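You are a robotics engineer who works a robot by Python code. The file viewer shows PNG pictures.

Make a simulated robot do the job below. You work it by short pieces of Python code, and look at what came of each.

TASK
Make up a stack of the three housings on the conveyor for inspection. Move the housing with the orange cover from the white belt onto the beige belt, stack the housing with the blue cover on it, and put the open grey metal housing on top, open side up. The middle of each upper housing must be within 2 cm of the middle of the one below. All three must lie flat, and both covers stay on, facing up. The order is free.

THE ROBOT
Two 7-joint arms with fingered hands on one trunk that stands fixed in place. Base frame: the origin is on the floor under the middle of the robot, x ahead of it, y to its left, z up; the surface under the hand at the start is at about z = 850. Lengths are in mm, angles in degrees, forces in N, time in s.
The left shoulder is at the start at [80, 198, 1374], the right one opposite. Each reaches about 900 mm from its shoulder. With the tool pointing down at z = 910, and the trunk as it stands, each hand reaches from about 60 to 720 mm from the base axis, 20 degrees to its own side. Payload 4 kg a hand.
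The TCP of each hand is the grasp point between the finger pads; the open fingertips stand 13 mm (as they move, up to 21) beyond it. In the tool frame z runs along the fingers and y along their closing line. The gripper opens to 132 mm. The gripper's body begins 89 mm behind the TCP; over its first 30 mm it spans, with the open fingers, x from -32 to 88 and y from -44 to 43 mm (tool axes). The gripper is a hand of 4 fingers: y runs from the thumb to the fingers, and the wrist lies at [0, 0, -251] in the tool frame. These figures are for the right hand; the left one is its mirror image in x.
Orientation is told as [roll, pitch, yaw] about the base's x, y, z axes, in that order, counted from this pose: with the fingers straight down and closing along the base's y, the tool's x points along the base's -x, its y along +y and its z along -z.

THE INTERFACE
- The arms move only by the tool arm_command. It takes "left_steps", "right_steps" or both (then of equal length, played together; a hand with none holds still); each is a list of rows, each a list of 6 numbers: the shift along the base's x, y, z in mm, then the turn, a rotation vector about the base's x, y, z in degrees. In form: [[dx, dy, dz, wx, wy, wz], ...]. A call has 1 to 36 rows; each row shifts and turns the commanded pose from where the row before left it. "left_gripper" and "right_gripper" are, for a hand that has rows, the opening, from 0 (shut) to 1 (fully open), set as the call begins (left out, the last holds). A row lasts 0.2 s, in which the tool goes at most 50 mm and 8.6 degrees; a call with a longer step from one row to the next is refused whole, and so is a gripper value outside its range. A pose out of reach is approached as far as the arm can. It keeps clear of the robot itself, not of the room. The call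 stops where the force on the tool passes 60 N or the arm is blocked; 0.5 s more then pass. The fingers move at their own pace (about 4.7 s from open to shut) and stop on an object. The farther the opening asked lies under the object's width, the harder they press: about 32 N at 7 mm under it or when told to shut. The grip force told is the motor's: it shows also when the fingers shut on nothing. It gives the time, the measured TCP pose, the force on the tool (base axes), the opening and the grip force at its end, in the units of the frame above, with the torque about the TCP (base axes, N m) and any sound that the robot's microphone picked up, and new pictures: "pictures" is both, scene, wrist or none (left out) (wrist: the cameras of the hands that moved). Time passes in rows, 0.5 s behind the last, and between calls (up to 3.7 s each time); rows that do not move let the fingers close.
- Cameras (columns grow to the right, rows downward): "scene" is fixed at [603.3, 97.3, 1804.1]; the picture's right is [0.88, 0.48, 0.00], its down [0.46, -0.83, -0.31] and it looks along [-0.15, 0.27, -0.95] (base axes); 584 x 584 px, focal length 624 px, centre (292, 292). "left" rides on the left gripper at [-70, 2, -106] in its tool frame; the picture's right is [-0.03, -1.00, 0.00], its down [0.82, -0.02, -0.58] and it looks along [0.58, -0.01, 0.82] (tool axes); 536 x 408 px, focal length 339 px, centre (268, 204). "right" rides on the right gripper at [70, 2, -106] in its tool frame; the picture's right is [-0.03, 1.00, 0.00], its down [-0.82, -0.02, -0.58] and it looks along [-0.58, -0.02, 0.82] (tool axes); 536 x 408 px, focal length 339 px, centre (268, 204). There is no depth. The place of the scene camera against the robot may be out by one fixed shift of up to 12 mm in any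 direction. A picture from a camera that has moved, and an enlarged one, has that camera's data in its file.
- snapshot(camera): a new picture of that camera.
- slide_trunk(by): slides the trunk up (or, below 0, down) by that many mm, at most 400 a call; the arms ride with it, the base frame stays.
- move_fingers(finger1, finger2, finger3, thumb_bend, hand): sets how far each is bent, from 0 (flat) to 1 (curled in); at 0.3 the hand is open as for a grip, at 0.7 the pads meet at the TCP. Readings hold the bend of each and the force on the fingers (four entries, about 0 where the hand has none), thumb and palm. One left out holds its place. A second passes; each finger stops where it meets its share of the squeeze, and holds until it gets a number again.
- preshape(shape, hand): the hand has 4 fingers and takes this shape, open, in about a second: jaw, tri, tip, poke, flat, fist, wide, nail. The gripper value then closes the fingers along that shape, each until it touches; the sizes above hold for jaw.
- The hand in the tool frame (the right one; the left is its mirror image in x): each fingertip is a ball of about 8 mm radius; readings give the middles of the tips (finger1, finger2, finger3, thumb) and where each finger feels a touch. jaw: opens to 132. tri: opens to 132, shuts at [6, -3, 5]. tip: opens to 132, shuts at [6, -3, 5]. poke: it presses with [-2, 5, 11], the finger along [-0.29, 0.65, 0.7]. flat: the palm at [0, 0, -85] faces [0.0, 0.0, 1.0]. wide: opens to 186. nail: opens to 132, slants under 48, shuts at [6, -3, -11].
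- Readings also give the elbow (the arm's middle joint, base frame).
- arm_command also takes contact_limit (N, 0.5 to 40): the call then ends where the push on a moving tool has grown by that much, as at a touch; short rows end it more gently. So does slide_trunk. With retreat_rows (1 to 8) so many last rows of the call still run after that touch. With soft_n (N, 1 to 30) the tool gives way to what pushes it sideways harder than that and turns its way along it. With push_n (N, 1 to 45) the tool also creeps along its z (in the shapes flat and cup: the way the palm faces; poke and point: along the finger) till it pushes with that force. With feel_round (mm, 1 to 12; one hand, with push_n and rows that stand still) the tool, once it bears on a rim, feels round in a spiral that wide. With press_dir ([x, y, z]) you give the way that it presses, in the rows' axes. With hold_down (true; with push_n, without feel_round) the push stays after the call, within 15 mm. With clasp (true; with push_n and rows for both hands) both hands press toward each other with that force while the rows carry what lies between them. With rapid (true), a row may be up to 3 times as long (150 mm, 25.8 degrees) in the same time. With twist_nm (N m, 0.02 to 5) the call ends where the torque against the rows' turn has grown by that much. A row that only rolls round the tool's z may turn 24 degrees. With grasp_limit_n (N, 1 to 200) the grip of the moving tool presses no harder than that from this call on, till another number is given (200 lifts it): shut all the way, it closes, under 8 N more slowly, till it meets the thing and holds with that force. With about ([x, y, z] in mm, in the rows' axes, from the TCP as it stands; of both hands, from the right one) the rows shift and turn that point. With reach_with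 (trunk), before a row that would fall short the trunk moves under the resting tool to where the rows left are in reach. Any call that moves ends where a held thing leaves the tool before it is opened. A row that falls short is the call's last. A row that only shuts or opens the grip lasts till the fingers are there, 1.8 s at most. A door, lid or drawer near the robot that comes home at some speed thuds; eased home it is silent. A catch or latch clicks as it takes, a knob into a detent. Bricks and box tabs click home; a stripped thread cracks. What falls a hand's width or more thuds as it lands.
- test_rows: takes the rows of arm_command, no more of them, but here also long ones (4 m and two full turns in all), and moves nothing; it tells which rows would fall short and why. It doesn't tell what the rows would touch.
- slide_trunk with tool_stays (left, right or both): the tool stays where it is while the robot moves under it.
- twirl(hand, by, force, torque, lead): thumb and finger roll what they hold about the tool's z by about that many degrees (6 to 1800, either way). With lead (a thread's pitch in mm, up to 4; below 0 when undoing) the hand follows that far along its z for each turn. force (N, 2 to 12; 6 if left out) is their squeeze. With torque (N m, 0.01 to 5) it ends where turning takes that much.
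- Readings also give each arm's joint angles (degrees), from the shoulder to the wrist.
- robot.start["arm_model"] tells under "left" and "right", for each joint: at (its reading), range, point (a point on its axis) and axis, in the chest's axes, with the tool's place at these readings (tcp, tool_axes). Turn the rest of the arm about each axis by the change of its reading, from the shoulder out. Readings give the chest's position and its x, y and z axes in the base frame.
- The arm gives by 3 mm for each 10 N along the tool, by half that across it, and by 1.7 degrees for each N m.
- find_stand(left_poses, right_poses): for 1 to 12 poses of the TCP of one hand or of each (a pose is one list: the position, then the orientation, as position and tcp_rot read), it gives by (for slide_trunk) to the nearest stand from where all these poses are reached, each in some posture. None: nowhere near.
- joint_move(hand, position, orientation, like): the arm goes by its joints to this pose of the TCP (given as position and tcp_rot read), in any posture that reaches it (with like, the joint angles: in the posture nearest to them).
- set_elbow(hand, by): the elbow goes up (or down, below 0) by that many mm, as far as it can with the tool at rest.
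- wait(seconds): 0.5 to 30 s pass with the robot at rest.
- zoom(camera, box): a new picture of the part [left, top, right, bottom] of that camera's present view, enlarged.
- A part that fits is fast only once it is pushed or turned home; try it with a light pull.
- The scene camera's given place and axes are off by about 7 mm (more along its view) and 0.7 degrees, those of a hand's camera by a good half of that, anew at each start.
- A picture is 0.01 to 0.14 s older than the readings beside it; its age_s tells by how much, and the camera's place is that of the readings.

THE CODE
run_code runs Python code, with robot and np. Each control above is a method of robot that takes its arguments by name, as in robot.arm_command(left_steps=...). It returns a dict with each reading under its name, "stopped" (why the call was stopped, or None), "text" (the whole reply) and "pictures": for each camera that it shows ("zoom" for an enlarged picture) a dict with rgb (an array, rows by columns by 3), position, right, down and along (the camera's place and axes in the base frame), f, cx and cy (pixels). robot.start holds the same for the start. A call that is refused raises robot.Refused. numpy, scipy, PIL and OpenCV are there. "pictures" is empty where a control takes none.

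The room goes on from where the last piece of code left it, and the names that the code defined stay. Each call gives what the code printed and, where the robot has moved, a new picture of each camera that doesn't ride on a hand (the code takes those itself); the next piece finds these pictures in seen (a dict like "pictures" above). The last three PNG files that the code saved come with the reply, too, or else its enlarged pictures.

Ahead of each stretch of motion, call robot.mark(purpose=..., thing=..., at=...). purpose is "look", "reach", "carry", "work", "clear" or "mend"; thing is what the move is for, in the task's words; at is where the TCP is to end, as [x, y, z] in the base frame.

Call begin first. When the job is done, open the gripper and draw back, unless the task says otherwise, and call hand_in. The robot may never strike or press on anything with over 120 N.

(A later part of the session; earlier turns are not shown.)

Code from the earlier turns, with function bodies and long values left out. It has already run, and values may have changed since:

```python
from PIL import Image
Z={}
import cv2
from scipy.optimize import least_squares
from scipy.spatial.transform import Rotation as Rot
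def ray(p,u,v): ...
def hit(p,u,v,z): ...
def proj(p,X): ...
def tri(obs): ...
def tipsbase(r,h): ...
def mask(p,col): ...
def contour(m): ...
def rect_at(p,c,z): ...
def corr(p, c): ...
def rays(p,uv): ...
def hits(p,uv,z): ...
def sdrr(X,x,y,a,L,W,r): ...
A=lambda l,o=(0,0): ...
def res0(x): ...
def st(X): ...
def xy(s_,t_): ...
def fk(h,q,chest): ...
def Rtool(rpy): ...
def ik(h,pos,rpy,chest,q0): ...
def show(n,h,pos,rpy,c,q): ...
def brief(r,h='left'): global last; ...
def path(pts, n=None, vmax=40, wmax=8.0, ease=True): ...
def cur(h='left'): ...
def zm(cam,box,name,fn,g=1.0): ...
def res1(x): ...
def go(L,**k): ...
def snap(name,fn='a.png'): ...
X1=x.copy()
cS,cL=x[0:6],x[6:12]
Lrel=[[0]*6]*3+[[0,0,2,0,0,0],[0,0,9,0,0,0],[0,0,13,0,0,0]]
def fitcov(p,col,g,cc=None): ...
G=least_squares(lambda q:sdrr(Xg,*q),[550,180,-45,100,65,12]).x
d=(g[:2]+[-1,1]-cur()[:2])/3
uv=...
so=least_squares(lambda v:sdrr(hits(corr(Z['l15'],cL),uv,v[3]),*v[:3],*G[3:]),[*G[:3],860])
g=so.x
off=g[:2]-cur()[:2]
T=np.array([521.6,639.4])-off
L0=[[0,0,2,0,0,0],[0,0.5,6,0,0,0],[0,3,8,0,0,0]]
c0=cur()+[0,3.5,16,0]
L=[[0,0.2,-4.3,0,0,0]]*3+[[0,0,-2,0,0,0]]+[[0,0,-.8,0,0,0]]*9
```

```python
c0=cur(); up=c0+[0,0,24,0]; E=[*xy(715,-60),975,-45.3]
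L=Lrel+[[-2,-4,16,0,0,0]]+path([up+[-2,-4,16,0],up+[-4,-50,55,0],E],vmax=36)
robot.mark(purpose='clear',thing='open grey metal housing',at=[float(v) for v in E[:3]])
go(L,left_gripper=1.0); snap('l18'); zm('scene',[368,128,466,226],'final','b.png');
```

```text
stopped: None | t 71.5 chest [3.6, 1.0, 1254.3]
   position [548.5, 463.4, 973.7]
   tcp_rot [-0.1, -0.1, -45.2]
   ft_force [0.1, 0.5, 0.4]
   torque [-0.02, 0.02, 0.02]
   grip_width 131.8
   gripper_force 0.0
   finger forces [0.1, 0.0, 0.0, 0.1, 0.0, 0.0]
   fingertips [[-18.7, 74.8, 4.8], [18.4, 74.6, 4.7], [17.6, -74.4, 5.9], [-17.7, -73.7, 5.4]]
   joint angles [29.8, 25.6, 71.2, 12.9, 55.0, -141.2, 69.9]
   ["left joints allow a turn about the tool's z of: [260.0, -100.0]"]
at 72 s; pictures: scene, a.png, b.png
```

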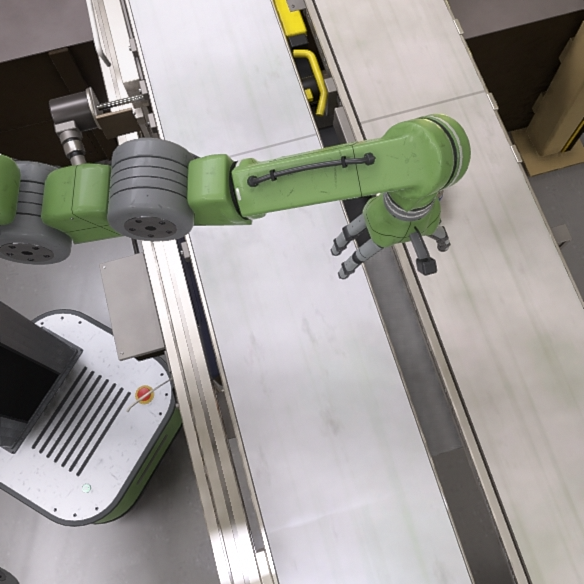

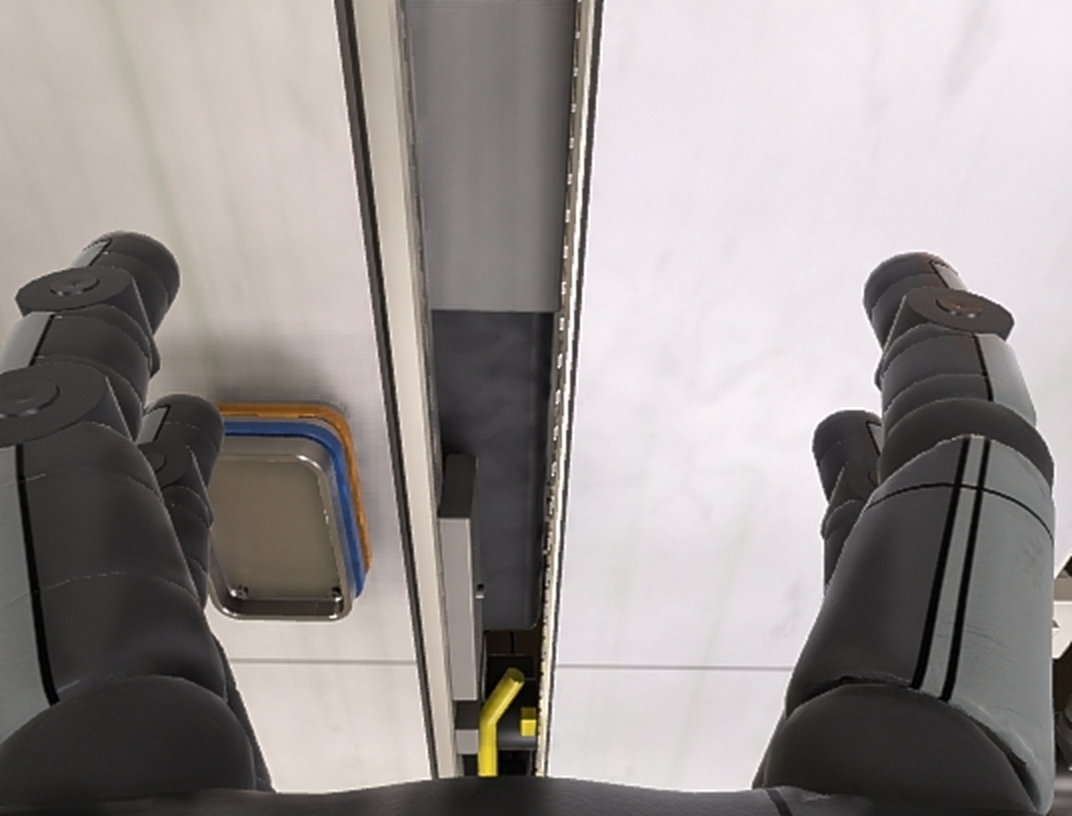

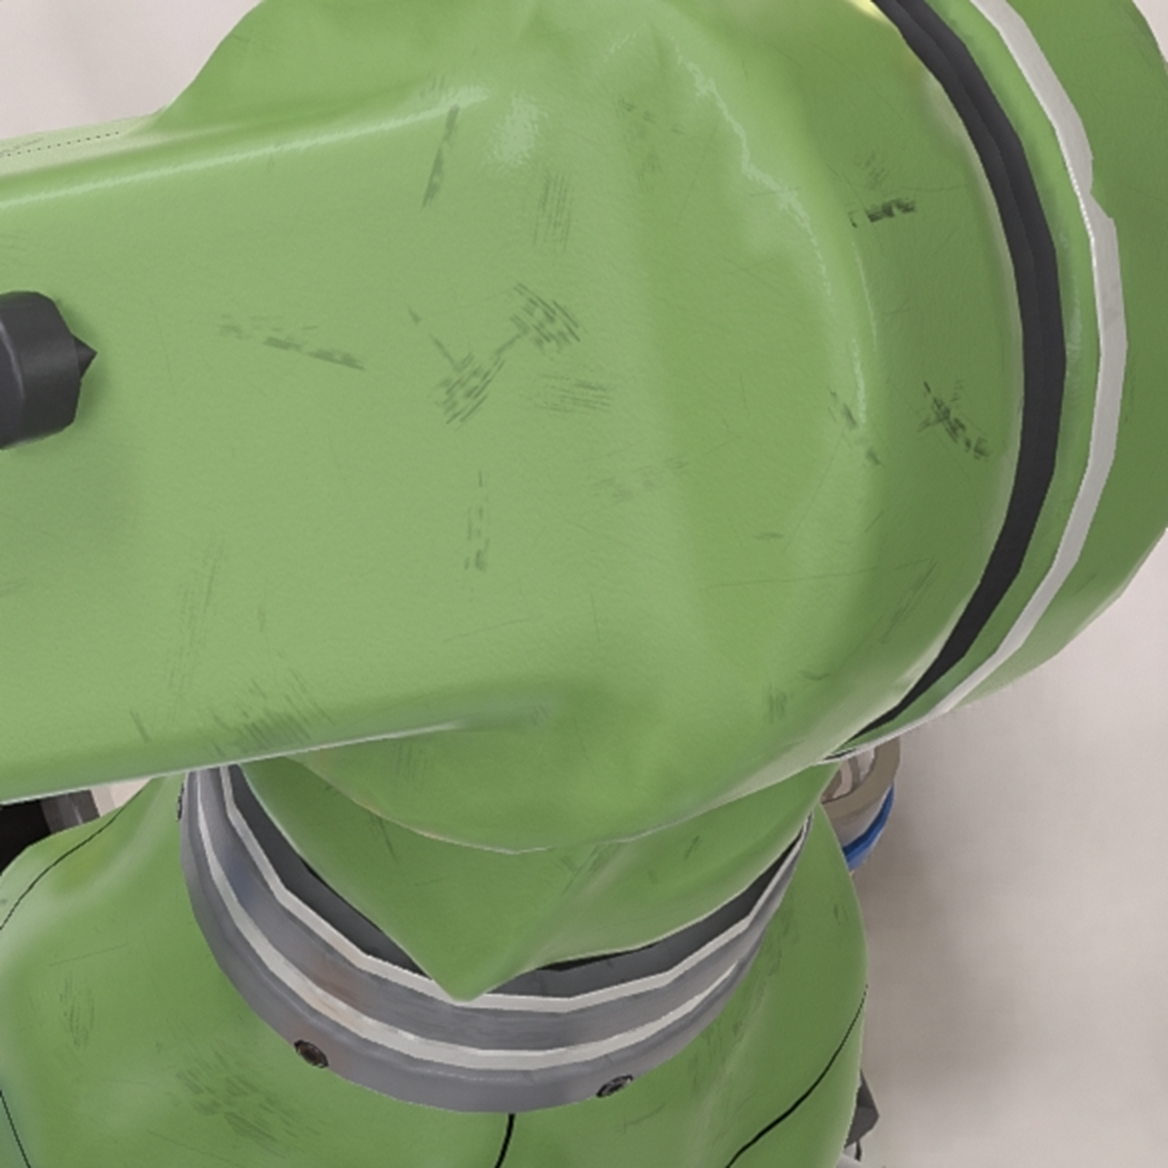

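```python
p=zm('left',[70,190,241,320],'fin','a.png'); q=corr(p,cL)
im=np.array(Image.open('a.png')).copy()
def outline(x,y,a,L,W,r,z):
    pts=[]
    for k,(sx,sy) in enumerate([(1,1),(-1,1),(-1,-1),(1,-1)]):
        for th in np.radians(np.linspace(90*k,90*k+90,8)): pts.append([sx*(L/2-r)+r*np.cos(th),sy*(W/2-r)+r*np.sin(th),0])
    return Rot.from_euler('z',a,degrees=True).apply(pts)+[x,y,z]
for dims,z,c in [(X1[27:30],861,(255,0,0)),(X1[27:30],875,(0,255,255)),(G[3:],888.5,(0,255,0))]:
    cv2.polylines(im,[(proj(q,outline(521.6,639.4,-45.7,*dims,z))*2).astype(np.int32)],True,c,1)
Image.fromarray(im).save('b.png')
print('px per mm',2*q['f']/((np.array([521.6,639.4,875])-q['position'])@q['along']))
```

```text
px per mm 7.169267752487177
at 72 s; pictures: a.png, b.png
```

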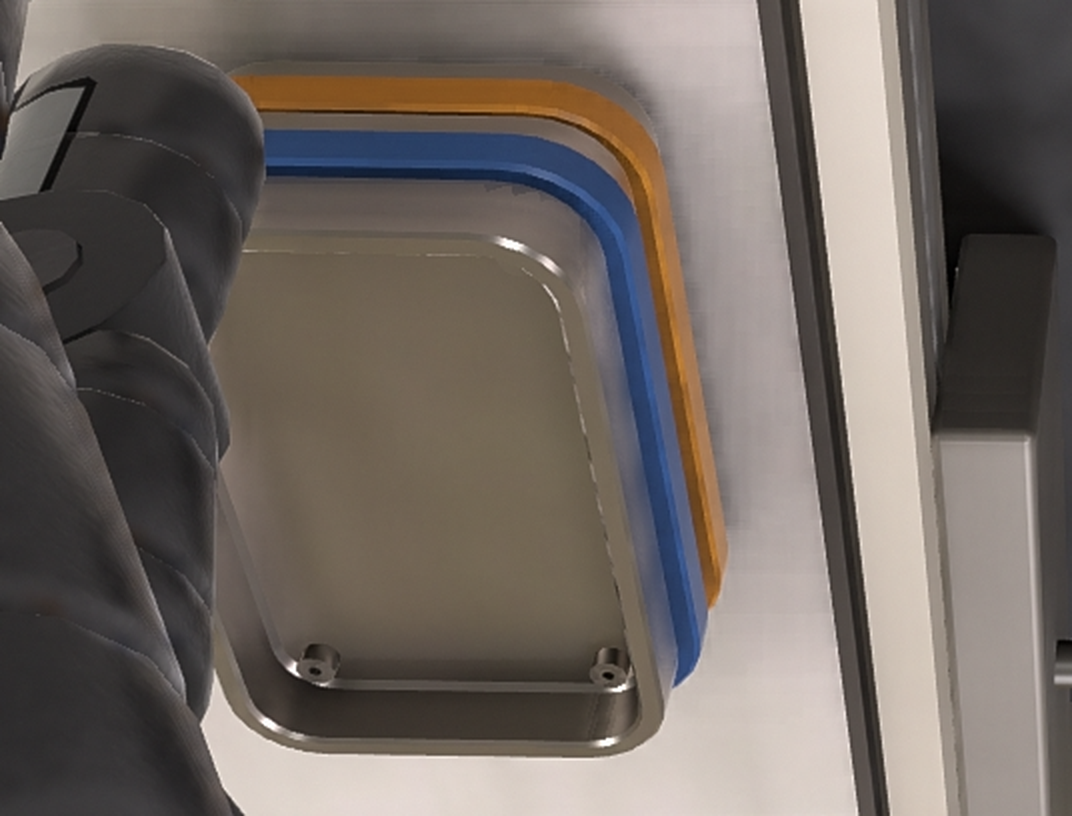

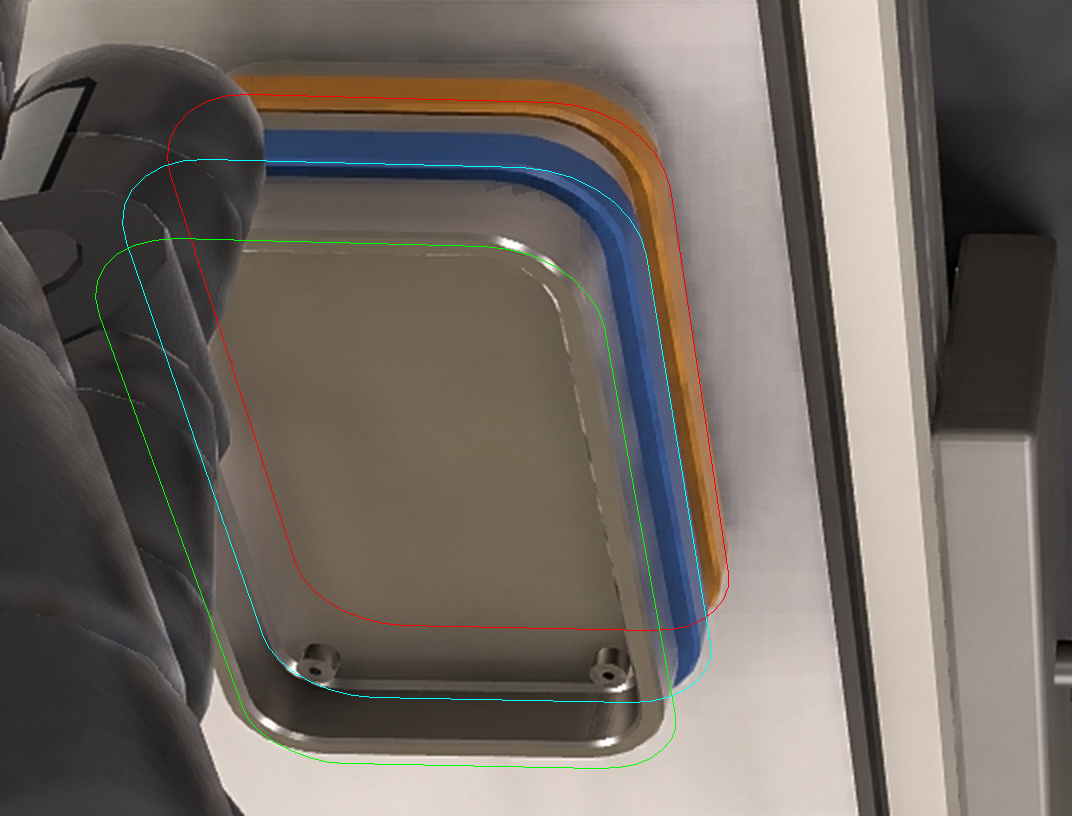

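Request:
hand_in()

```text
Handed in.
```

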